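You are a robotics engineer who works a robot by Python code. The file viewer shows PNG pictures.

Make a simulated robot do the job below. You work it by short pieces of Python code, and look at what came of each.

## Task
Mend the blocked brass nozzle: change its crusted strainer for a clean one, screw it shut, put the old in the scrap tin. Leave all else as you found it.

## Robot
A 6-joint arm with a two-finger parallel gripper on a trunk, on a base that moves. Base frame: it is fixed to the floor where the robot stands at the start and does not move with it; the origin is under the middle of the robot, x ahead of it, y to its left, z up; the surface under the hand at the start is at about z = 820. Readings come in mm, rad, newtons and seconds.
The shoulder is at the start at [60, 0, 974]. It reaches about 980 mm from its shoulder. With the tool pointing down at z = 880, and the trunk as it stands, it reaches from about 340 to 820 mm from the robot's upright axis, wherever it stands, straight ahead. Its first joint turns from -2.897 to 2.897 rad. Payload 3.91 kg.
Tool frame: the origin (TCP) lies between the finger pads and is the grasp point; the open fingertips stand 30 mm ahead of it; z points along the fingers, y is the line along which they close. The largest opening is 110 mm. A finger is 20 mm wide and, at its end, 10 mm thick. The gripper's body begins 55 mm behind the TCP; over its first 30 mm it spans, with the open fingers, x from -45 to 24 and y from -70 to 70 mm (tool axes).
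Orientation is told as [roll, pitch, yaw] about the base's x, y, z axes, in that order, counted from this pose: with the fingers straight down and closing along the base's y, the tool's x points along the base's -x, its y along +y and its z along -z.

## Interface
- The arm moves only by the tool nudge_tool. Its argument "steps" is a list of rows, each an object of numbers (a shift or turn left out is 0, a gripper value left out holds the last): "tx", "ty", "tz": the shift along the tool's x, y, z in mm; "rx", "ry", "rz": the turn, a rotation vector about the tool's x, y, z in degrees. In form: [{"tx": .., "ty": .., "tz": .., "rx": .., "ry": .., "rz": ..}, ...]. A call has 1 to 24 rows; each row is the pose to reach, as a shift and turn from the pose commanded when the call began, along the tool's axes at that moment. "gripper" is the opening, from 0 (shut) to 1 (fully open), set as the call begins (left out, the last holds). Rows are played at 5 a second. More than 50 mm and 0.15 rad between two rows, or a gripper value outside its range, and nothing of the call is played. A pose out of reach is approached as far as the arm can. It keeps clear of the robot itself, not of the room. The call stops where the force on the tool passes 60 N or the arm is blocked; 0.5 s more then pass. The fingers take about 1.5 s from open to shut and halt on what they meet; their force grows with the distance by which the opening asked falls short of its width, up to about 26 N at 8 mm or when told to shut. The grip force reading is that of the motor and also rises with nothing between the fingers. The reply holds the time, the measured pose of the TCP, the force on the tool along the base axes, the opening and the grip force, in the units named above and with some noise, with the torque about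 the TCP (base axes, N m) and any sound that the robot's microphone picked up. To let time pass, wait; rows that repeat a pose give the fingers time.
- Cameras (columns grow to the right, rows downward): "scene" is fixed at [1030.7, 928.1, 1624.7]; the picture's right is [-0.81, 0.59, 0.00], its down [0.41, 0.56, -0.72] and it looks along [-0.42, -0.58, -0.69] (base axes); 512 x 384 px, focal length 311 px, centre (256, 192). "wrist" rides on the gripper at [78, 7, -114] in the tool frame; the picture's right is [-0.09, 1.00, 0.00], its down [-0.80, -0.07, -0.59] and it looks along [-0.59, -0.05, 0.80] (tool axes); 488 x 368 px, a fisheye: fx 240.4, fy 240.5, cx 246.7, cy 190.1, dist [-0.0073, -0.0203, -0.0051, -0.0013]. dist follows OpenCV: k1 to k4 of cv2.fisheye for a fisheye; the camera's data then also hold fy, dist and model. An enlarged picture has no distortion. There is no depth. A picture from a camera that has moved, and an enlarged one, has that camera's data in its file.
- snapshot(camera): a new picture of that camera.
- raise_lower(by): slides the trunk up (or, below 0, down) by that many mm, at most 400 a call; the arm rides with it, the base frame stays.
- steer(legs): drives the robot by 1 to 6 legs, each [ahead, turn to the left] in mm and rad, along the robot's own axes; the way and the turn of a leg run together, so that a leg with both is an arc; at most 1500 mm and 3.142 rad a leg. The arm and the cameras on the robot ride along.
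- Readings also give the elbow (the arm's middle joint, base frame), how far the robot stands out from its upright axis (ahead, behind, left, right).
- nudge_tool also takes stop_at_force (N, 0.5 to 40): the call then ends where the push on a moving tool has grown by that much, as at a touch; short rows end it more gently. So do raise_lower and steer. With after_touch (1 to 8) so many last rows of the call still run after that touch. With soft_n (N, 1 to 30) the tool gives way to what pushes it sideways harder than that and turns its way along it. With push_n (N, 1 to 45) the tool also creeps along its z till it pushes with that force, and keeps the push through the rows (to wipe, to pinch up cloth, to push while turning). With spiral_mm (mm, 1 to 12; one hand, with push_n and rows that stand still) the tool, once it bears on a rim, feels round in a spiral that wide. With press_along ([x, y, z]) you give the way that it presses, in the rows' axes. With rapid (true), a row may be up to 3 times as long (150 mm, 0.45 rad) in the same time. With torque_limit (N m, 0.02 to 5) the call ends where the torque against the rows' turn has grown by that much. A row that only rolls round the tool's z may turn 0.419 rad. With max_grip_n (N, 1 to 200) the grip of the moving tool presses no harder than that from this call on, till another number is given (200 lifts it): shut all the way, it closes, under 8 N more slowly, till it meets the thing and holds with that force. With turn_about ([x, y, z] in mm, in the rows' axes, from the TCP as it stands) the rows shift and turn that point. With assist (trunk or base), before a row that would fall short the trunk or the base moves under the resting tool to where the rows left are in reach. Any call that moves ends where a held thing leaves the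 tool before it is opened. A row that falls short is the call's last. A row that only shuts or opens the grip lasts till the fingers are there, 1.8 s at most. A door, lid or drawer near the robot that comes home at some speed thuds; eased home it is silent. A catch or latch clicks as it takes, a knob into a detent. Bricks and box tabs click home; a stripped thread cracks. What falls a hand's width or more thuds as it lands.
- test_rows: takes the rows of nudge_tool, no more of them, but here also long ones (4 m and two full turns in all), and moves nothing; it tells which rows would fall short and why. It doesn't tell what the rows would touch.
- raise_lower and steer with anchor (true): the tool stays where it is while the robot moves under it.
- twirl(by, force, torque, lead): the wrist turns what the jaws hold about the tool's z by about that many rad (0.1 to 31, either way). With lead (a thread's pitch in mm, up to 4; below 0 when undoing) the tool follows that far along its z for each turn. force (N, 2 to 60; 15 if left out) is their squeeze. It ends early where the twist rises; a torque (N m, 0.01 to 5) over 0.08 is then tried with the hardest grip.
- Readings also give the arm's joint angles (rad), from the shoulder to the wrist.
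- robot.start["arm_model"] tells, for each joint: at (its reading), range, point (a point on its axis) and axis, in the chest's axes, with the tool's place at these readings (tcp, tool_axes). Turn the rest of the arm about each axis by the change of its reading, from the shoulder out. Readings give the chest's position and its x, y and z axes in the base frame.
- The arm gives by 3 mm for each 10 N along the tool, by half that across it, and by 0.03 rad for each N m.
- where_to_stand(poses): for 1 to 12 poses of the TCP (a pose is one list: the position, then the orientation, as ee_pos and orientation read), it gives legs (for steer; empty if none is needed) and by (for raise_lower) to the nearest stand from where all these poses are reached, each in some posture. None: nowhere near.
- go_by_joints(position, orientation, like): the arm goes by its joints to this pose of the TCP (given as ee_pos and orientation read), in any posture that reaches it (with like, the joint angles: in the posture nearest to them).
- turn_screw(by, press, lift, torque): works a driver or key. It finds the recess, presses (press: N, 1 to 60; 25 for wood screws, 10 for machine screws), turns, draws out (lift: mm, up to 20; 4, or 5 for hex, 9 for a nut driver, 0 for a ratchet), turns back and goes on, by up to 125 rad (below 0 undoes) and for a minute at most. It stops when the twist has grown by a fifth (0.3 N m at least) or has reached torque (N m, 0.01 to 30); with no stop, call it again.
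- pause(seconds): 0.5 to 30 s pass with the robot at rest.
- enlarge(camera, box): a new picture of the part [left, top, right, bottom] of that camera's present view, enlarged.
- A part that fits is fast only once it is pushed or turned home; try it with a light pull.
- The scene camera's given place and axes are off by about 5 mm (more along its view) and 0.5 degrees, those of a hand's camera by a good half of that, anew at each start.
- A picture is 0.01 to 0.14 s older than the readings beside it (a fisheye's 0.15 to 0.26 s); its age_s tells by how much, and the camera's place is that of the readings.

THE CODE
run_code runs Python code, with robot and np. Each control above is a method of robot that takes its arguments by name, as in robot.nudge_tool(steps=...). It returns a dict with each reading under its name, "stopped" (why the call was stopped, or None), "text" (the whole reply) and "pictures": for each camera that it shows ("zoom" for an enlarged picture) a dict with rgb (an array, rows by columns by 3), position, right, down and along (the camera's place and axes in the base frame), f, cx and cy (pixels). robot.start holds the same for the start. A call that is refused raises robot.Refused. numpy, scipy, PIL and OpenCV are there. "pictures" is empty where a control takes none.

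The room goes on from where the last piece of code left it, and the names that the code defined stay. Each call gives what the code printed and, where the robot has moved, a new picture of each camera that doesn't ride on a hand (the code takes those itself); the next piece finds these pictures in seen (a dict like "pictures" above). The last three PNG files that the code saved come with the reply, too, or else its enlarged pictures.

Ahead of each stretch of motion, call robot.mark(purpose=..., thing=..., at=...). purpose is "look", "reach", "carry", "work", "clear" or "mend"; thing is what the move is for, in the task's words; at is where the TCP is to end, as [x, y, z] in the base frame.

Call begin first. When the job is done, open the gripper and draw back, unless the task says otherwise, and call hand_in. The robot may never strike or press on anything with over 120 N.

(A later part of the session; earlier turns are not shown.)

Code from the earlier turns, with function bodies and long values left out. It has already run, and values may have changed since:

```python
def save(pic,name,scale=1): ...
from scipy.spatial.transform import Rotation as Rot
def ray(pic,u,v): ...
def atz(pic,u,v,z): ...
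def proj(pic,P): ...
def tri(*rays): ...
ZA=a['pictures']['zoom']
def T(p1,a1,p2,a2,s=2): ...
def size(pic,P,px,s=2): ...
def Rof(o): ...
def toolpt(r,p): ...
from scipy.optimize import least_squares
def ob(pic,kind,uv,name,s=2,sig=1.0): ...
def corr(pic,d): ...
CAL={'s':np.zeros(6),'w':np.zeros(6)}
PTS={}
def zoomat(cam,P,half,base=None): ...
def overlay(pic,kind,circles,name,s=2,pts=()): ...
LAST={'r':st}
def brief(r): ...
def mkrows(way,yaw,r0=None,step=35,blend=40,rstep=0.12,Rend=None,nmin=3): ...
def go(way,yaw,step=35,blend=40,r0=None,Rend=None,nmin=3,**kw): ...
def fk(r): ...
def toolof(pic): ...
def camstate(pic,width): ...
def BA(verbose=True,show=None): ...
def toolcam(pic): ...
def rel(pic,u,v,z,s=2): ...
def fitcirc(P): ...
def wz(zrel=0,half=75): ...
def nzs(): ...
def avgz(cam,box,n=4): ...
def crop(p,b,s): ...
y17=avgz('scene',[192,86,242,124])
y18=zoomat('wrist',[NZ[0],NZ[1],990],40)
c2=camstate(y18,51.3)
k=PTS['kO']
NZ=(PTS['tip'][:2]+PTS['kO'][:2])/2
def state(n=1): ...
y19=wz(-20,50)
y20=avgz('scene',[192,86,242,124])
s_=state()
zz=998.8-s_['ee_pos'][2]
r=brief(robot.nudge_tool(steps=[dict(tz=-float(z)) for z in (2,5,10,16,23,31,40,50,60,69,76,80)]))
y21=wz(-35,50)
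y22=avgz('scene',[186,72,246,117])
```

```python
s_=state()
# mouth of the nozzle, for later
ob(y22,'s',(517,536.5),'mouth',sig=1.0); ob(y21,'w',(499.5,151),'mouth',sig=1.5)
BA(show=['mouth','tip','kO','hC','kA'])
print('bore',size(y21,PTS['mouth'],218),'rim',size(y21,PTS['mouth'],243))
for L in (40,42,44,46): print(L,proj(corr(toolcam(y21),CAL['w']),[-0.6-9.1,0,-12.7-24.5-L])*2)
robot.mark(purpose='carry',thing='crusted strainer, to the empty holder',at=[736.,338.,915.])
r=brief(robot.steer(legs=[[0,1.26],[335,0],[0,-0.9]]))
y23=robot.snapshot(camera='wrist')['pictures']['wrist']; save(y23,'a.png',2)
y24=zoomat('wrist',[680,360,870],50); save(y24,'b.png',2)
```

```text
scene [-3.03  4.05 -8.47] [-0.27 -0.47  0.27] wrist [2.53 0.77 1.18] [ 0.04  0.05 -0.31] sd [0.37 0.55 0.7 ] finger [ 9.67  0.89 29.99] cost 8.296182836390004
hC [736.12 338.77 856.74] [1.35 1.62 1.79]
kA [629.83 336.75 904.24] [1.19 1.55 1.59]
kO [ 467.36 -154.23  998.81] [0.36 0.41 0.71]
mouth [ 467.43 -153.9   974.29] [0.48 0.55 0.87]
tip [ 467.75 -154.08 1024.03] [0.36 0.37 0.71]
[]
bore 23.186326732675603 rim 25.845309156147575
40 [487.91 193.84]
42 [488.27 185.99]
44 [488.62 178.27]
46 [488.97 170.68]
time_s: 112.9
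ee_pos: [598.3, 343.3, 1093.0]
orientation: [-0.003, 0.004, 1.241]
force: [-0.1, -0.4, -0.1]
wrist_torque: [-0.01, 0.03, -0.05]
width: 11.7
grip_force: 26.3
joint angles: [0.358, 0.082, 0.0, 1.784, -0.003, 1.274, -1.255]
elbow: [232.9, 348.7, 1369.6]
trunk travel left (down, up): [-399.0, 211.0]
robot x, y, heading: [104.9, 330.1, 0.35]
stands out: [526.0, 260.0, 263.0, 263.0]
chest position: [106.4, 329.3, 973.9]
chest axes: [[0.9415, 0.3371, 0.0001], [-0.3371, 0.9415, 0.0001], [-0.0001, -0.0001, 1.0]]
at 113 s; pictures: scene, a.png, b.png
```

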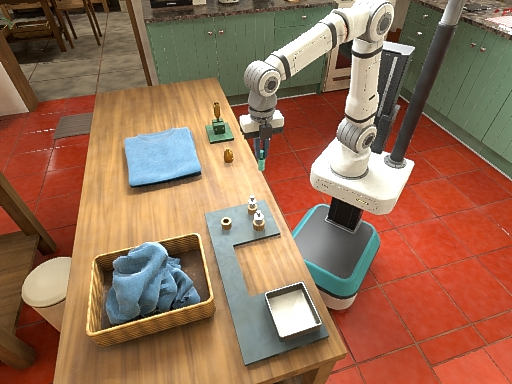

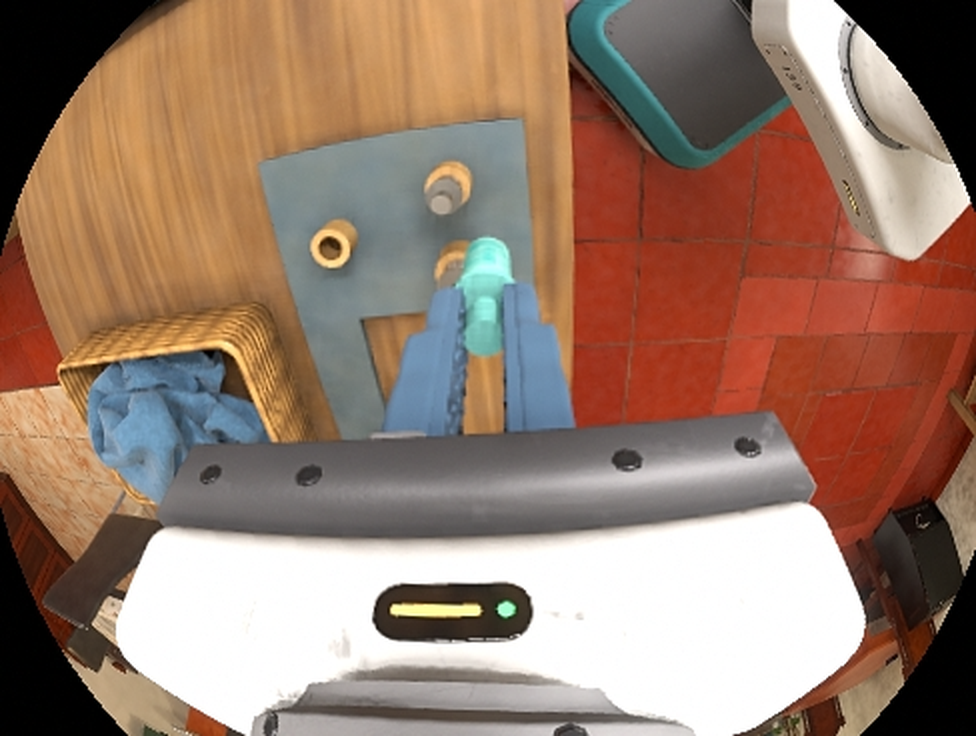

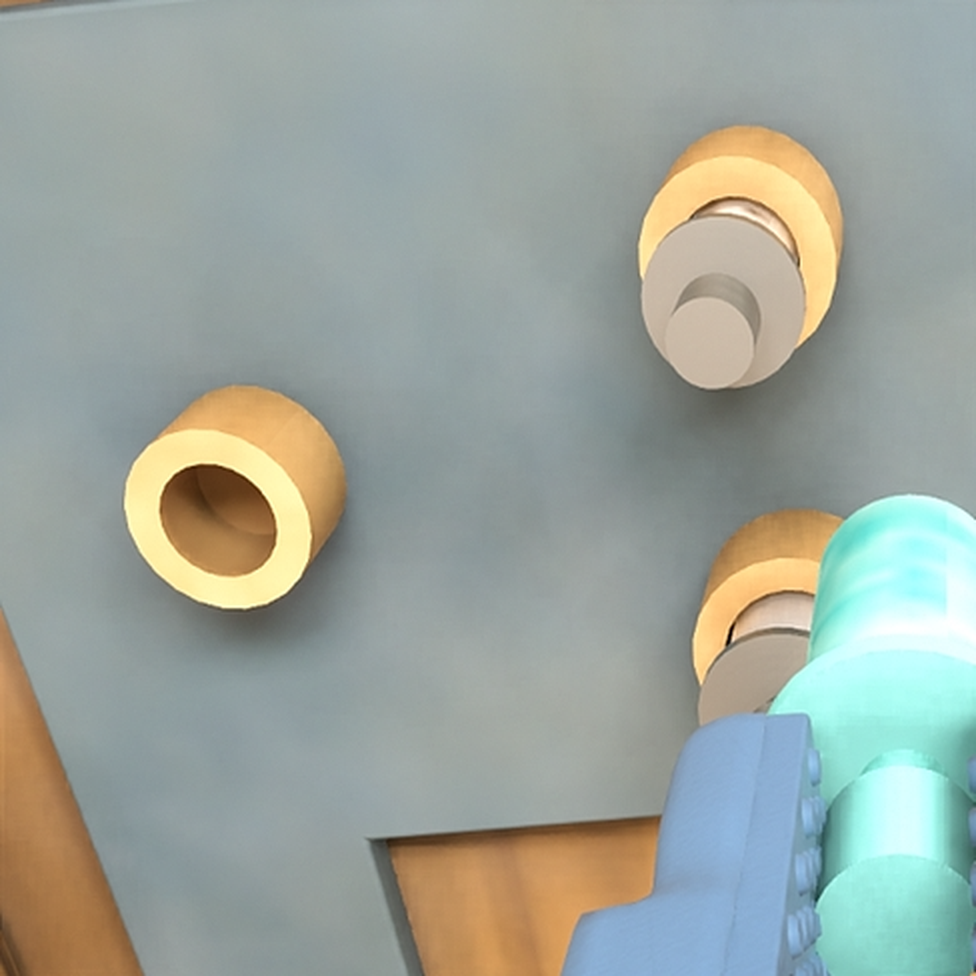

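```python
q=corr(y24,CAL['w'])
print(atz(q,218/2,520/2,PTS['hC'][2]),PTS['hC']); print(atz(q,709.5/2,342/2,PTS['kA'][2]),PTS['kA'])
s_=state(); print(s_['ee_pos'],s_['orientation'],toolof(y24)[0],fk(r))
y25=zoomat('scene',s_['ee_pos']-[0,0,45],25)
overlay(y25,'s',[(toolpt(s_,(0.6,0,12.7)),6.5),(toolpt(s_,(0.6,0,34.7)),12.9),(toolpt(s_,(0.6,0,79)),9.1)],'a.png')
for P in ([736,338,960],[755,686,1000],[755,686,900],[467.5,-154,1095],[467.5,-154,995],[536,36,858]):
    Ra=Rof(s_['orientation']); d=Ra.T@(np.array(P)-s_['ee_pos'])
    print(P,robot.test_rows(steps=[dict(tx=float(d[0]),ty=float(d[1]),tz=float(d[2]),rz=15.)])['text'])
```

```text
[735.92 337.12 856.74] [736.12 338.77 856.74]
[629.44 335.14 904.24] [629.83 336.75 904.24]
[ 598.01  342.9  1093.03] [-0.    0.    1.24] [ 597.73  342.46 1093.01] [ 598.59  342.73 1093.17]
[736, 338, 960] every row is in reach
[755, 686, 1000] every row is in reach
[755, 686, 900] every row is in reach
[467.5, -154, 1095] every row is in reach
[467.5, -154, 995] every row is in reach
[536, 36, 858] every row is in reach
at 113 s; pictures: scene, a.png
```

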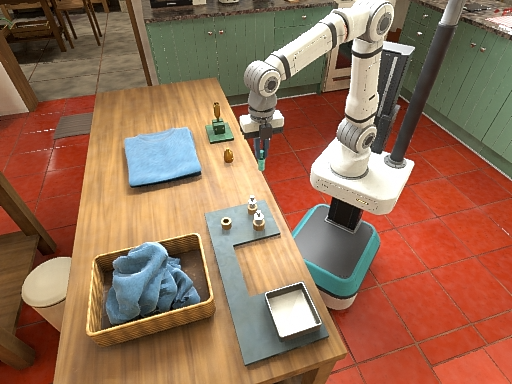

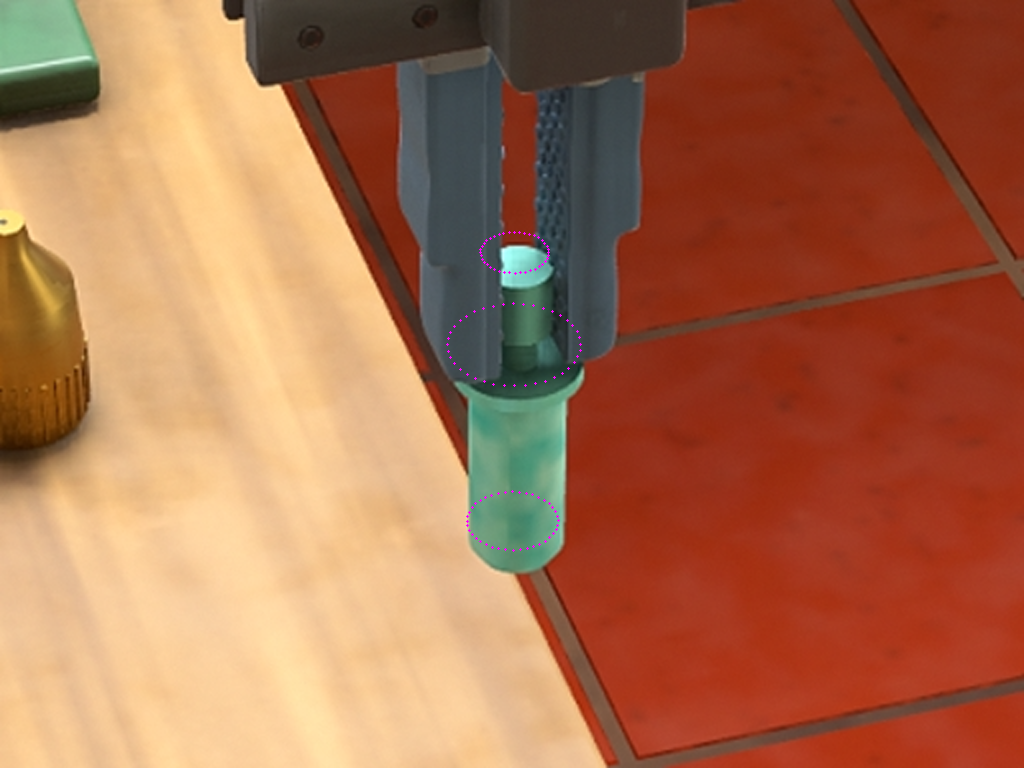

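```python
y26=wz(-35,50)
ob(y26,'w',(489.5,673),'kH',sig=1);ob(y25,'s',(519,267),'kH',sig=0.7)
ob(y24,'w',(218,520),'hC',sig=0.7);ob(y24,'w',(709.5,342),'kA',sig=0.7);ob(y24,'w',(723,301),'fA',sig=1)
BA(show=['mouth','tip','kO','hC','kA','fA','kH','capT','m1','m3'])
print(toolpt(s_,(0.6,0,12.7)))
q=corr(y25,CAL['s'])
for L in (79,80,81,82): print(L,max(proj(q,toolpt(s_,(0.6+9.1*np.cos(a_),9.1*np.sin(a_),L)))[1]*2 for a_ in np.linspace(0,6.3,60)))
h=PTS['hC']; YAW=1.0
off=Rof([0,0,YAW])@np.array([0.6,0,0])
robot.mark(purpose='carry',thing='crusted strainer, to the empty holder',at=[float(h[0]),float(h[1]),916.])
r=go([[h[0]-off[0],h[1]-off[1],1005],[h[0]-off[0],h[1]-off[1],h[2]+80+22]],YAW,step=30)
y27=wz(-70,45); y28=zoomat('scene',h+[0,0,25],24)
save(y26,'c.png',1);overlay(y27,'w',[(h,10.2),(h,16.5)],'a.png');overlay(y28,'s',[(h,10.2),(h,16.5),(toolpt(state(),(0.6,0,80)),9.1)],'b.png')
```

```text
scene [-2.94  2.69 -5.98] [-0.28 -0.49  0.28] wrist [2.54 0.57 1.41] [-0.02  0.05 -0.32] sd [0.26 0.51 0.68] finger [ 9.66  0.82 29.99] cost 9.752548584142323
capT [536.04  36.41 881.07] [0.53 0.49 0.86]
fA [629.46 335.55 882.2 ] [0.65 0.68 1.45]
hC [735.6  337.59 857.37] [0.9  0.75 1.45]
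kA [629.39 335.55 904.63] [0.6  0.64 1.4 ]
kH [ 598.01  343.69 1078.74] [0.48 0.71 1.15]
kO [ 467.29 -154.29  999.11] [0.35 0.41 0.68]
m1 [559.35 311.59 829.41] [0.87 0.9  1.53]
m3 [766.72 243.64 829.94] [1.09 0.99 1.55]
mouth [ 467.42 -153.89  974.68] [0.47 0.53 0.83]
tip [ 467.65 -154.2  1024.21] [0.34 0.34 0.69]
[]
[ 597.84  342.28 1080.33]
79 554.5819466255848
80 558.4402209852534
81 562.2928150758875
82 566.1397414322585
time_s: 115.2
ee_pos: [737.2, 338.4, 959.2]
orientation: [0.0, 0.0, 1.004]
force: [0.1, 0.6, -0.5]
wrist_torque: [-0.01, 0.01, 0.0]
width: 11.7
grip_force: 25.7
joint angles: [0.365, 0.511, 0.0, 1.548, 0.0, 1.082, -1.025]
elbow: [392.6, 344.6, 1303.2]
joints allow a turn about the tool's z of: [4.014, -1.92]
trunk travel left (down, up): [-399.0, 211.0]
robot x, y, heading: [104.9, 330.1, 0.35]
stands out: [649.0, 260.0, 263.0, 269.0]
chest position: [106.6, 329.5, 973.9]
chest axes: [[0.9415, 0.3369, -0.0001], [-0.3369, 0.9415, 0.0], [0.0001, 0.0, 1.0]]
at 115 s; pictures: scene, c.png, a.png, b.png
```

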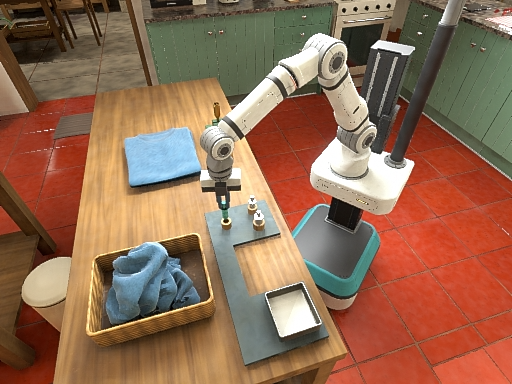

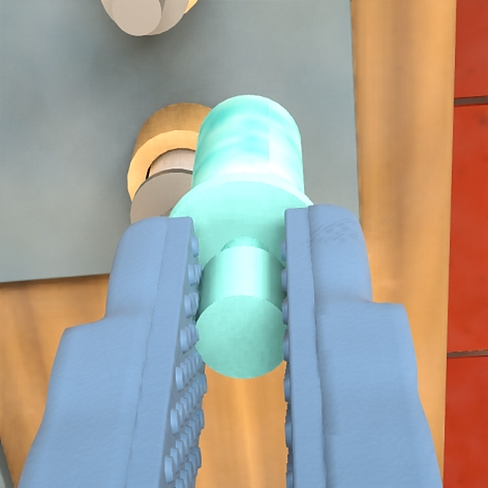

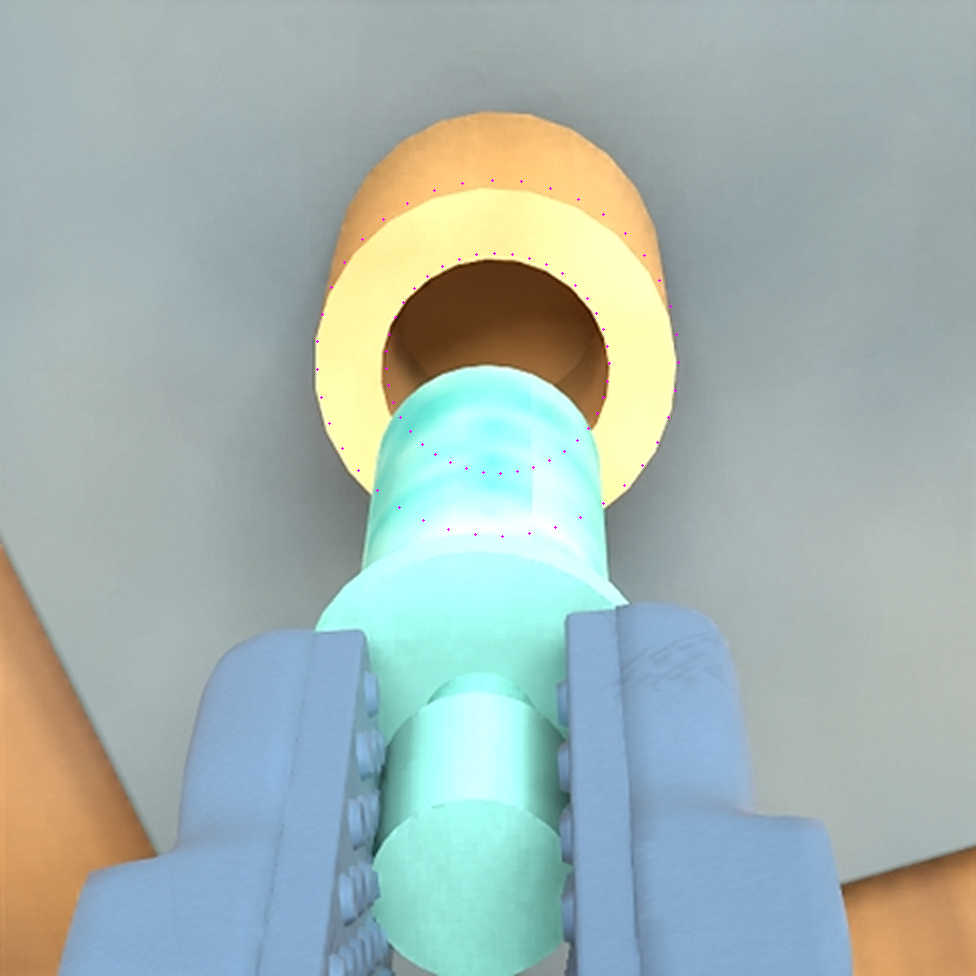

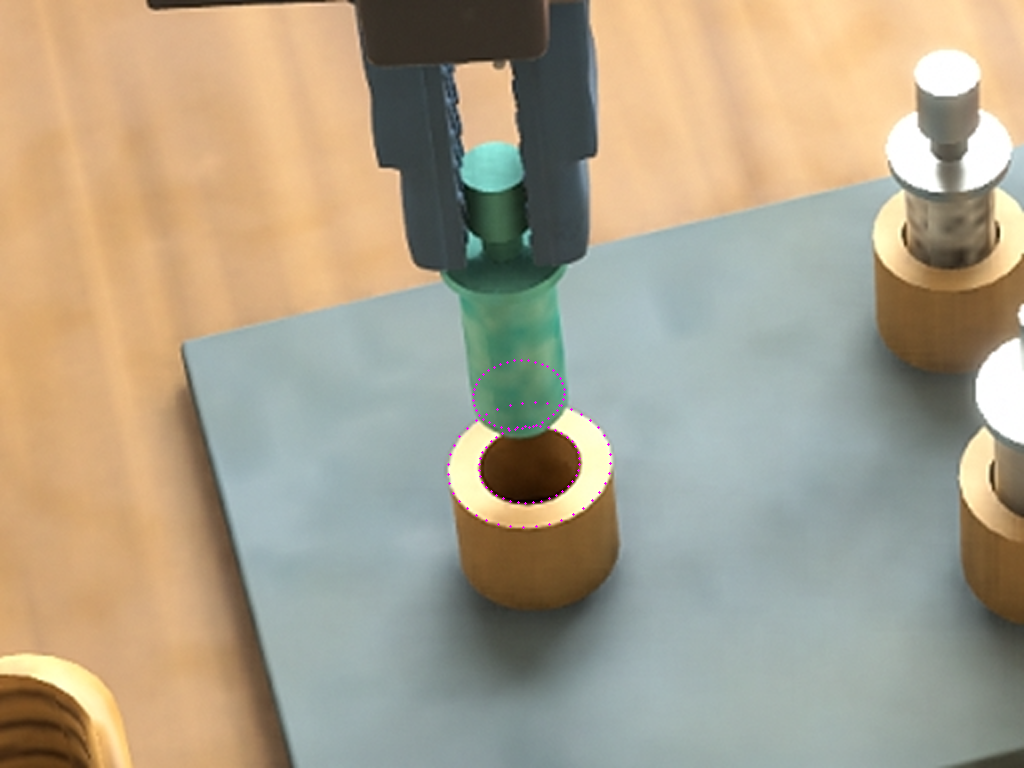

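```python
def fit3(obs,C0,r0,fixr=False):
    def f(x):
        rr=r0 if fixr else x[3]
        return [np.linalg.norm((atz(corr(p,CAL[k]),u/2,v/2,x[2])-x[:3])[:2])-rr for p,k,L in obs for u,v in L]
    s__=least_squares(f,np.r_[C0,r0]); return s__.x,np.round(np.std(s__.fun),2)
H=fit3([(y27,'w',[(382,370),(609,368),(496,260),(414,293),(577,292)]),(y28,'s',[(480,467),(581,463),(531,503)])],h,10.2)
Bt=fit3([(y27,'w',[(489,366),(378,455),(600,463),(415,392),(565,394)]),(y28,'s',[(521,437),(471,404),(567,398)])],h+[0,0,20],9.1)
print(H,Bt,H[0]-Bt[0])
Kt=tri(ray(corr(y27,CAL['w']),474/2,893/2),ray(corr(y28,CAL['s']),493/2,167/2)); print(Kt,state()['ee_pos'])
print(proj(corr(toolcam(y27),CAL['w']),rel(y26,489.5,673,-13))*2)
```

```text
(array([735.8 , 338.  , 857.83,  10.27]), np.float64(0.22)) (array([737.  , 338.87, 878.78,   9.5 ]), np.float64(0.12)) [ -1.2   -0.87 -20.95   0.77]
(array([736.77, 338.86, 945.88]), [0.2725965588995199, 0.2725965588995493]) [736.42 338.11 959.13]
[478.98 889.49]
at 115 s; pictures: none, as the robot has not moved
```

```python
def shift(ds,**kw):
    Ra=Rof([0,0,LAST['r']['orientation'][2]])
    return brief(robot.nudge_tool(steps=[dict(zip(('tx','ty','tz'),map(float,Ra.T@np.array(d,float)))) for d in ds],**kw))
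r=shift([[-0.5,-0.4,-4],[-0.9,-0.75,-10],[-0.9,-0.75,-15],[-0.9,-0.75,-17]])
y29=wz(-70,45); y30=zoomat('scene',h+[0,0,25],24)
save(y29,'a.png',2);save(y30,'b.png',2); print(state()['ee_pos'])
```

```text
time_s: 116.3
ee_pos: [736.0, 337.7, 940.8]
orientation: [0.0, 0.0, 1.004]
force: [0.5, -0.2, -1.0]
wrist_torque: [-0.02, 0.0, 0.04]
width: 11.7
grip_force: 26.4
joint angles: [0.367, 0.527, 0.0, 1.573, 0.0, 1.042, -1.026]
elbow: [395.7, 344.7, 1301.2]
joints allow a turn about the tool's z of: [4.014, -1.92]
trunk travel left (down, up): [-399.0, 211.0]
robot x, y, heading: [104.9, 330.1, 0.35]
stands out: [648.0, 260.0, 263.0, 269.0]
chest position: [106.6, 329.5, 973.9]
chest axes: [[0.9415, 0.3369, -0.0002], [-0.3369, 0.9415, 0.0], [0.0002, 0.0001, 1.0]]
[735.03 337.18 941.25]
at 116 s; pictures: scene, a.png, b.png
```

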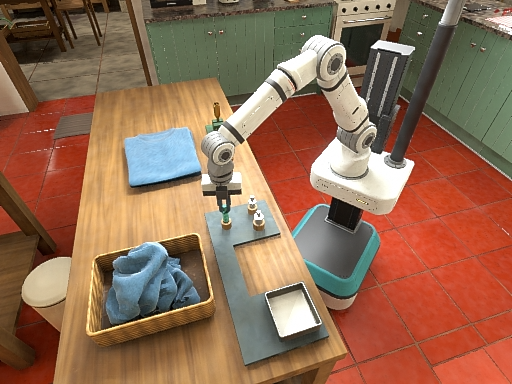

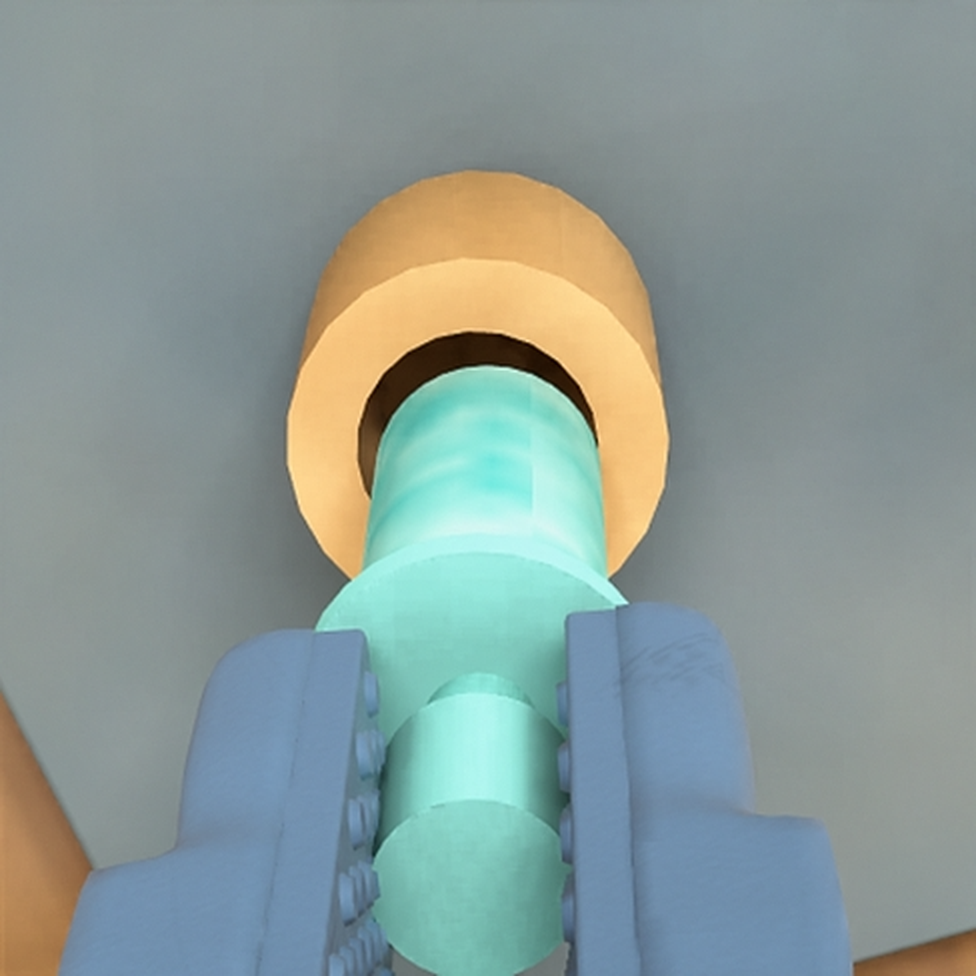

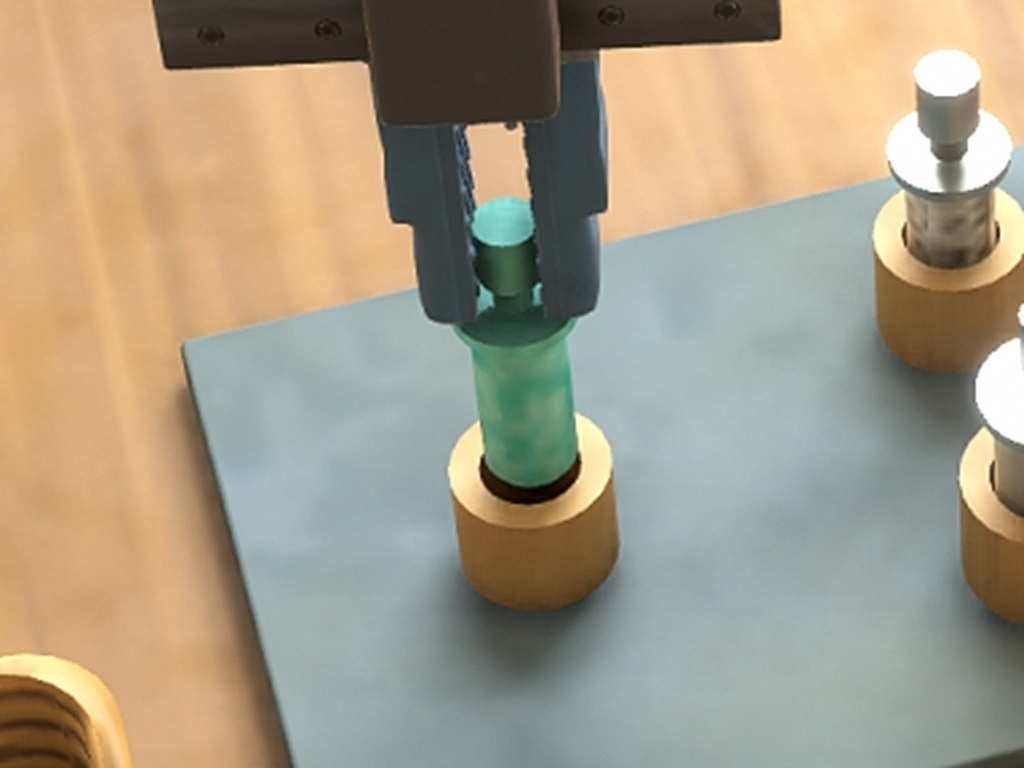

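```python
r=brief(robot.nudge_tool(steps=[dict(tx=0.3,ty=-0.6,tz=float(z)) for z in (1,3,6,10,14,18,21,23,24.5,26,27.5)],stop_at_force=3))
y31=wz(-70,45); y32=zoomat('scene',h+[0,0,25],24)
save(y31,'a.png',2);save(y32,'b.png',2); print(state()['ee_pos'])
```

```text
time_s: 119.0
ee_pos: [735.8, 336.6, 917.9]
orientation: [0.0, 0.0, 1.004]
force: [0.3, 0.5, 1.2]
wrist_torque: [-0.01, -0.03, 0.0]
width: 11.7
grip_force: 26.7
joint angles: [0.368, 0.553, 0.0, 1.597, 0.0, 0.991, -1.028]
elbow: [405.1, 345.7, 1293.6]
joints allow a turn about the tool's z of: [4.014, -1.92]
trunk travel left (down, up): [-399.0, 211.0]
robot x, y, heading: [104.9, 330.1, 0.35]
stands out: [649.0, 260.0, 263.0, 271.0]
chest position: [106.5, 329.5, 973.9]
chest axes: [[0.9415, 0.3369, -0.0001], [-0.3369, 0.9415, 0.0], [0.0001, 0.0, 1.0]]
stopped in row 11: the force on the tool changed by as much as was asked; the commanded pose now lies on the row's line, as far along as the tool got
[735.23 336.48 918.66]
at 119 s; pictures: scene, a.png, b.png
```

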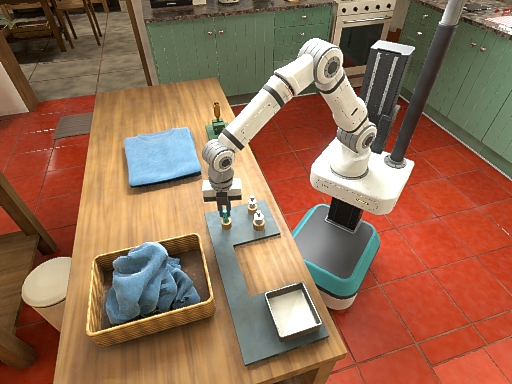

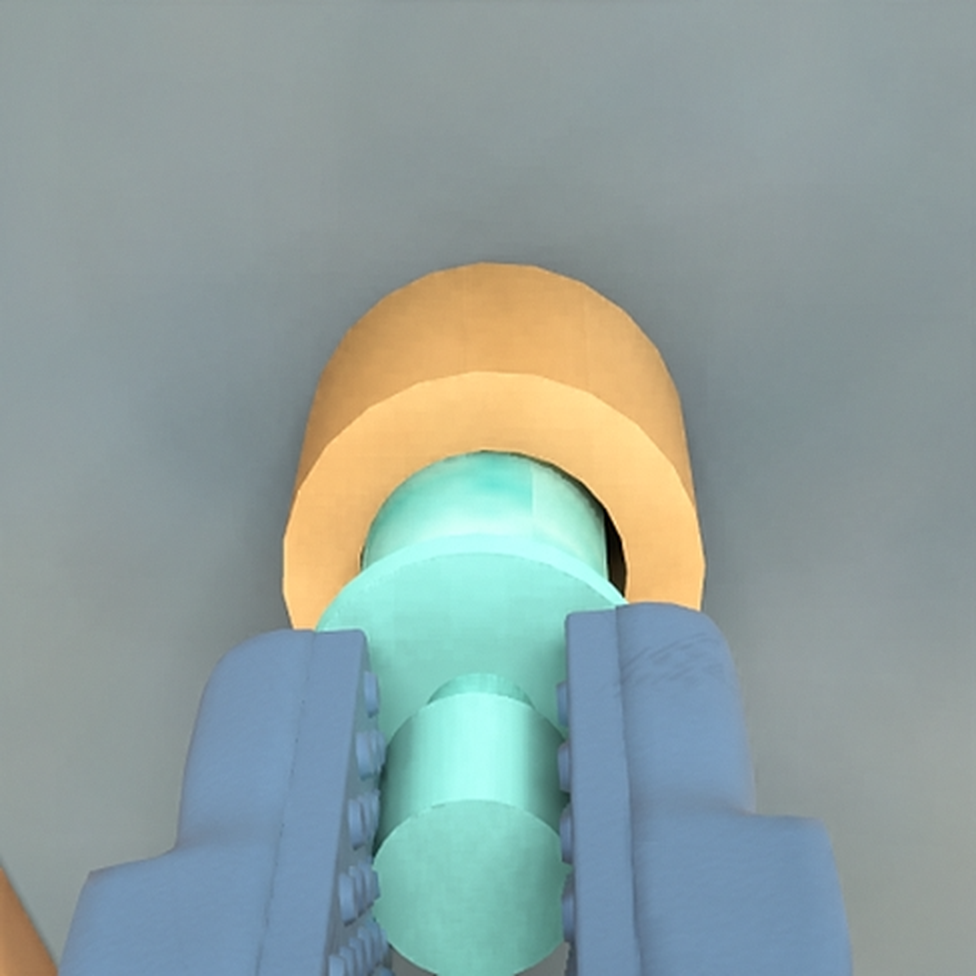

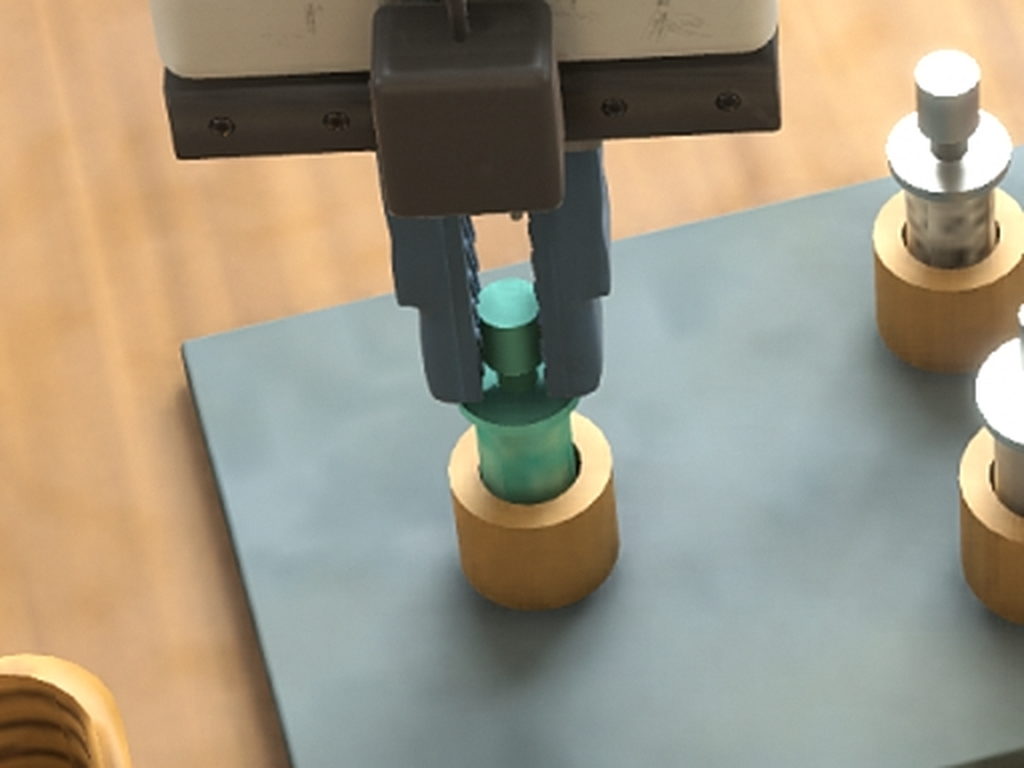

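```python
OLDTCP=state()['ee_pos'].copy()
ob(y27,'w',(495.5,370),'hC',sig=1);ob(y28,'s',(530.5,465.5),'hC',sig=0.7);ob(y28,'s',(947.5,73.5),'kA',sig=0.7)
ob(y27,'w',(478,890),'kH2',sig=1.5);ob(y28,'s',(493,167),'kH2',sig=0.7)
BA(show=['hC','kA','mouth','capT'])
robot.mark(purpose='clear',thing='crusted strainer',at=[735.,337.,960.])
r=robot.nudge_tool(steps=[{}],gripper=0.3); LAST['r']=r; print(r['width'],r['stopped'])
k=PTS['kA']; p=state()['ee_pos']
robot.mark(purpose='reach',thing='clean strainer',at=[float(k[0]),float(k[1]),917.])
r=go([[p[0],p[1],975],[k[0],k[1],975],[k[0],k[1],946]],YAW,step=24,blend=28)
y33=wz(-45,50); y34=zoomat('scene',k+[0,0,0],24)
s_=state(); zz=k[2]-s_['ee_pos'][2]; print(s_['ee_pos'],s_['orientation']*1000)
overlay(toolcam(y33),'w',[([0,0,zz],6.5),([0,0,zz-22],12.9)],'a.png');save(y34,'b.png',2)
```

```text
scene [-3.    2.29 -6.83] [-0.31 -0.49  0.3 ] wrist [2.52 0.48 1.44] [-0.05  0.05 -0.32] sd [0.23 0.47 0.67] finger [ 9.66  0.81 29.99] cost 10.36625049541047
capT [536.13  36.41 880.96] [0.48 0.48 0.81]
hC [735.87 337.9  857.14] [0.57 0.49 1.31]
kA [629.55 335.78 904.46] [0.43 0.48 1.26]
mouth [ 467.48 -153.86  974.66] [0.46 0.52 0.82]
[]
32.6 None
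time_s: 122.1
ee_pos: [630.5, 337.4, 946.4]
orientation: [0.002, 0.0, 0.994]
force: [0.3, 0.0, 0.1]
wrist_torque: [-0.01, -0.01, -0.03]
width: 32.6
grip_force: 0.1
joint angles: [0.372, 0.29, 0.0, 1.936, 0.0, 0.916, -1.023]
elbow: [314.2, 347.7, 1344.9]
joints allow a turn about the tool's z of: [4.014, -1.92]
trunk travel left (down, up): [-399.0, 211.0]
robot x, y, heading: [104.9, 330.1, 0.35]
stands out: [551.0, 260.0, 263.0, 263.0]
chest position: [106.4, 329.5, 973.9]
chest axes: [[0.9415, 0.3369, 0.0], [-0.3369, 0.9415, 0.0], [0.0, 0.0, 1.0]]
[629.78 337.13 946.11] [  0.99  -0.43 995.03]
at 122 s; pictures: scene, a.png, b.png
```

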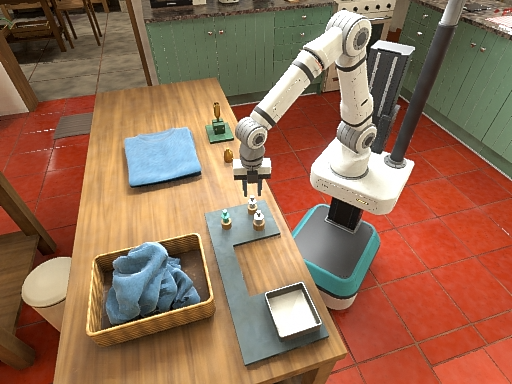

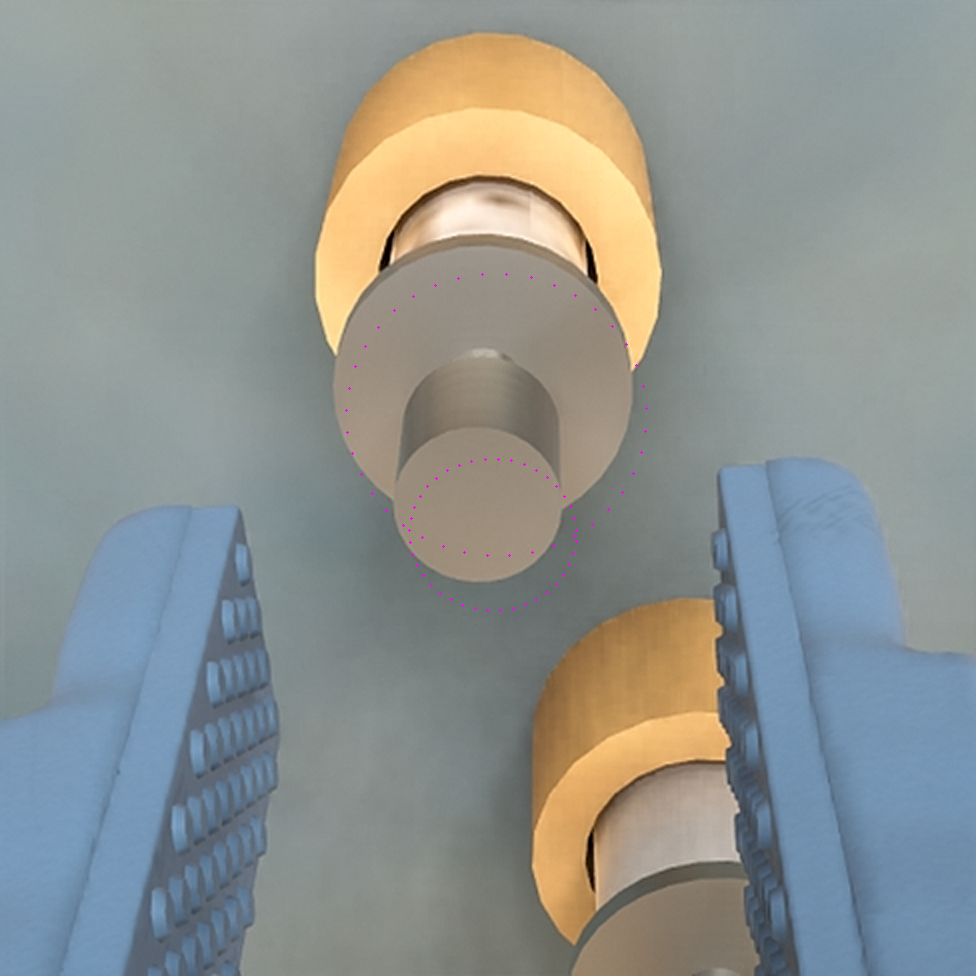

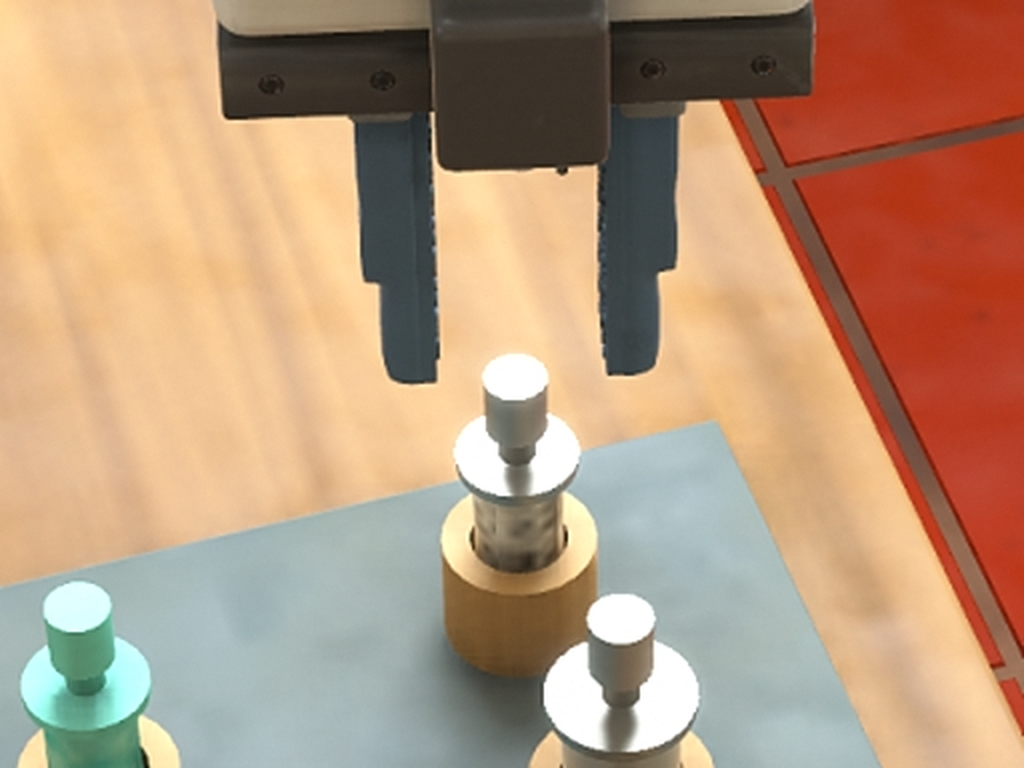

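```python
ob(y33,'w',(478,504.5),'kA',sig=0.7);ob(y34,'s',(515.5,377),'kA',sig=0.7)
BA(show=['hC','kA','mouth','capT'])
k=PTS['kA']; zz=k[2]-s_['ee_pos'][2]
e=rel(y33,478,504.5,zz); print(e, Rof(s_['orientation']).T@(k-s_['ee_pos']))
e2=Rof(s_['orientation']).T@(k-s_['ee_pos'])
tx=float(0.5*(-e[0]+e2[0])-0.4); ty=float(0.8*0.5*(e[1]+e2[1])); tz=float(-zz-12.7)
print(tx,ty,tz)
r=brief(robot.nudge_tool(steps=[dict(tx=tx*min(1,2*u),ty=ty*min(1,2*u),tz=tz*u) for u in (0.2,0.55,0.87,1)]))
y35=wz(-20,50)
s_=state(); zz=k[2]-s_['ee_pos'][2]; print(s_['ee_pos'],s_['orientation']*1000)
overlay(toolcam(y35),'w',[([0,0,zz],6.5),([0,0,zz-22],12.9)],'a.png')
```

```text
scene [-2.8   2.69 -7.14] [-0.31 -0.51  0.33] wrist [2.61 0.67 1.46] [ 0.02  0.02 -0.33] sd [0.23 0.46 0.67] finger [ 9.66  0.82 30.  ] cost 12.187442179588679
capT [536.28  36.5  880.85] [0.47 0.46 0.8 ]
hC [735.93 337.61 856.48] [0.57 0.46 1.23]
kA [629.43 335.43 903.71] [0.38 0.43 1.16]
mouth [ 467.48 -153.94  974.53] [0.46 0.52 0.81]
[]
[ -2.41  -0.92 -42.4 ] [ 1.63 -0.67 42.4 ]
1.6197812516170642 -0.6362605211853314 29.69725523157665
time_s: 123.4
ee_pos: [629.2, 334.3, 915.1]
orientation: [0.002, 0.0, 0.994]
force: [-0.3, 0.3, 0.3]
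wrist_torque: [0.03, -0.03, -0.02]
width: 32.6
grip_force: 0.0
joint angles: [0.375, 0.332, 0.0, 1.97, 0.0, 0.84, -1.026]
elbow: [329.3, 345.1, 1340.1]
joints allow a turn about the tool's z of: [4.014, -1.92]
trunk travel left (down, up): [-399.0, 211.0]
robot x, y, heading: [104.9, 330.1, 0.35]
stands out: [551.0, 260.0, 263.0, 263.0]
chest position: [106.5, 329.5, 973.9]
chest axes: [[0.9415, 0.3369, -0.0001], [-0.3369, 0.9415, 0.0], [0.0001, 0.0, 1.0]]
[628.96 334.82 915.49] [  1.22   0.24 994.49]
at 123 s; pictures: scene, a.png
```

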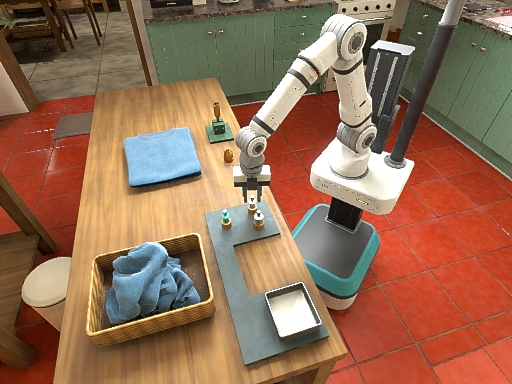

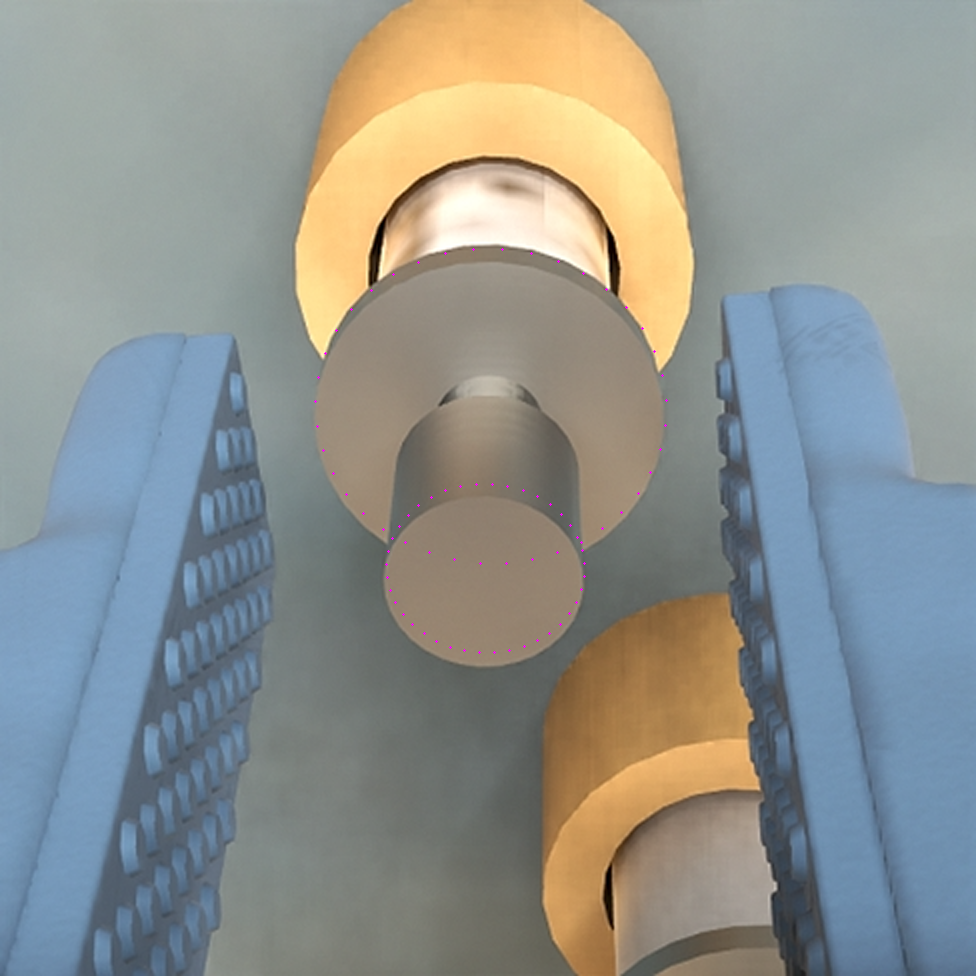

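```python
r=robot.nudge_tool(steps=[{}],gripper=0); LAST['r']=r; print(r['width'],r['grip_force'],r['force'],r['stopped'])
assert 10<r['width']<14
p=state()['ee_pos']; M=PTS['mouth']; NZ=(PTS['tip'][:2]+PTS['kO'][:2]+M[:2])/3
off=Rof([0,0,YAW])@np.array([-0.9,0,0])
robot.mark(purpose='carry',thing='clean strainer, into the nozzle',at=[float(NZ[0]),float(NZ[1]),1011.])
r=go([[p[0],p[1],1010],[NZ[0]-off[0],NZ[1]-off[1],1125],[NZ[0]-off[0],NZ[1]-off[1],1068]],YAW,step=34,blend=40)
y36=wz(-70,45); y37=avgz('scene',[190,80,242,119])
overlay(y36,'w',[(M,11.6)],'a.png');save(y37,'b.png',2); print(state()['ee_pos'],state()['orientation']*1000)
```

```text
11.8 26.0 [-0.3, 0.8, 0.6] None
time_s: 129.5
ee_pos: [467.2, -153.6, 1071.1]
orientation: [-0.001, 0.001, 1.003]
force: [-0.4, -0.1, -0.6]
wrist_torque: [0.04, 0.02, 0.02]
width: 11.8
grip_force: 25.9
joint angles: [1.37, 0.482, 0.0, 1.285, 0.0, 1.374, -2.03]
elbow: [274.7, 161.1, 1311.6]
joints allow a turn about the tool's z of: [4.887, -0.873]
trunk travel left (down, up): [-399.0, 211.0]
robot x, y, heading: [104.9, 330.1, 0.35]
stands out: [260.0, 260.0, 263.0, 642.0]
chest position: [106.4, 329.5, 973.9]
chest axes: [[0.9415, 0.337, 0.0], [-0.337, 0.9415, 0.0], [0.0, 0.0, 1.0]]
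[ 467.49 -154.35 1071.01] [  -0.81   -0.77 1003.89]
at 130 s; pictures: scene, a.png, b.png
```

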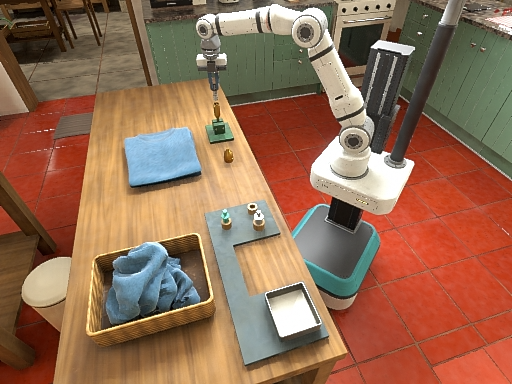

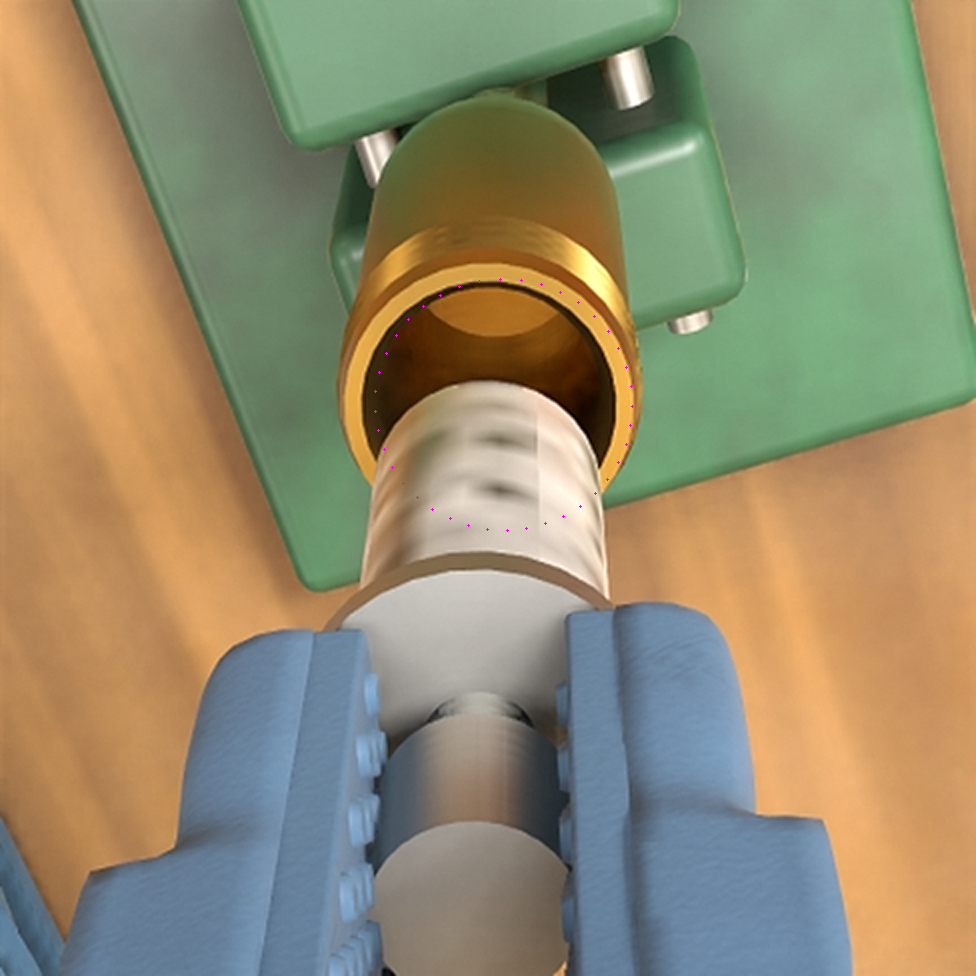

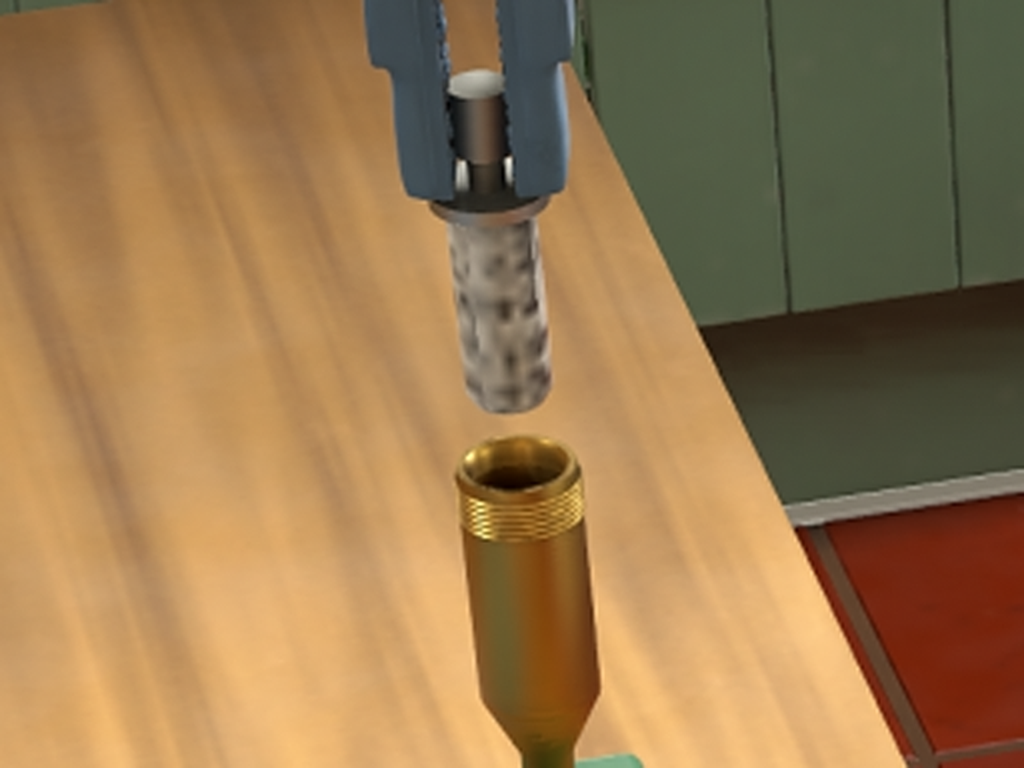

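```python
H=fit3([(y36,'w',[(363,405),(616,405),(490,281),(400,317),(580,317)]),(y37,'s',[(463,465),(573,459),(519,489),(517,435)])],M,11.6)
Bt=fit3([(y36,'w',[(489,380),(376,470),(599,470),(413,407),(565,408)]),(y37,'s',[(508,414),(464,390),(552,386)])],M+[0,0,17],9.4)
print(H,Bt,H[0]-Bt[0], Rof([0,0,YAW]).T@(H[0]-Bt[0])[:3])
print('B body',size(ZA,PTS['fB']-[0,0,15],124),'A body',size(ZA,PTS['fA']-[0,0,15],91))
```

```text
(array([ 468.13, -154.19,  974.66,   11.7 ]), np.float64(0.52)) (array([ 468.64, -153.78,  991.29,    9.56]), np.float64(0.31)) [ -0.52  -0.41 -16.64   2.15] [ 0.63  0.21 16.64]
B body 23.657458213585493 A body 18.223700781375836
at 130 s; pictures: none, as the robot has not moved
```

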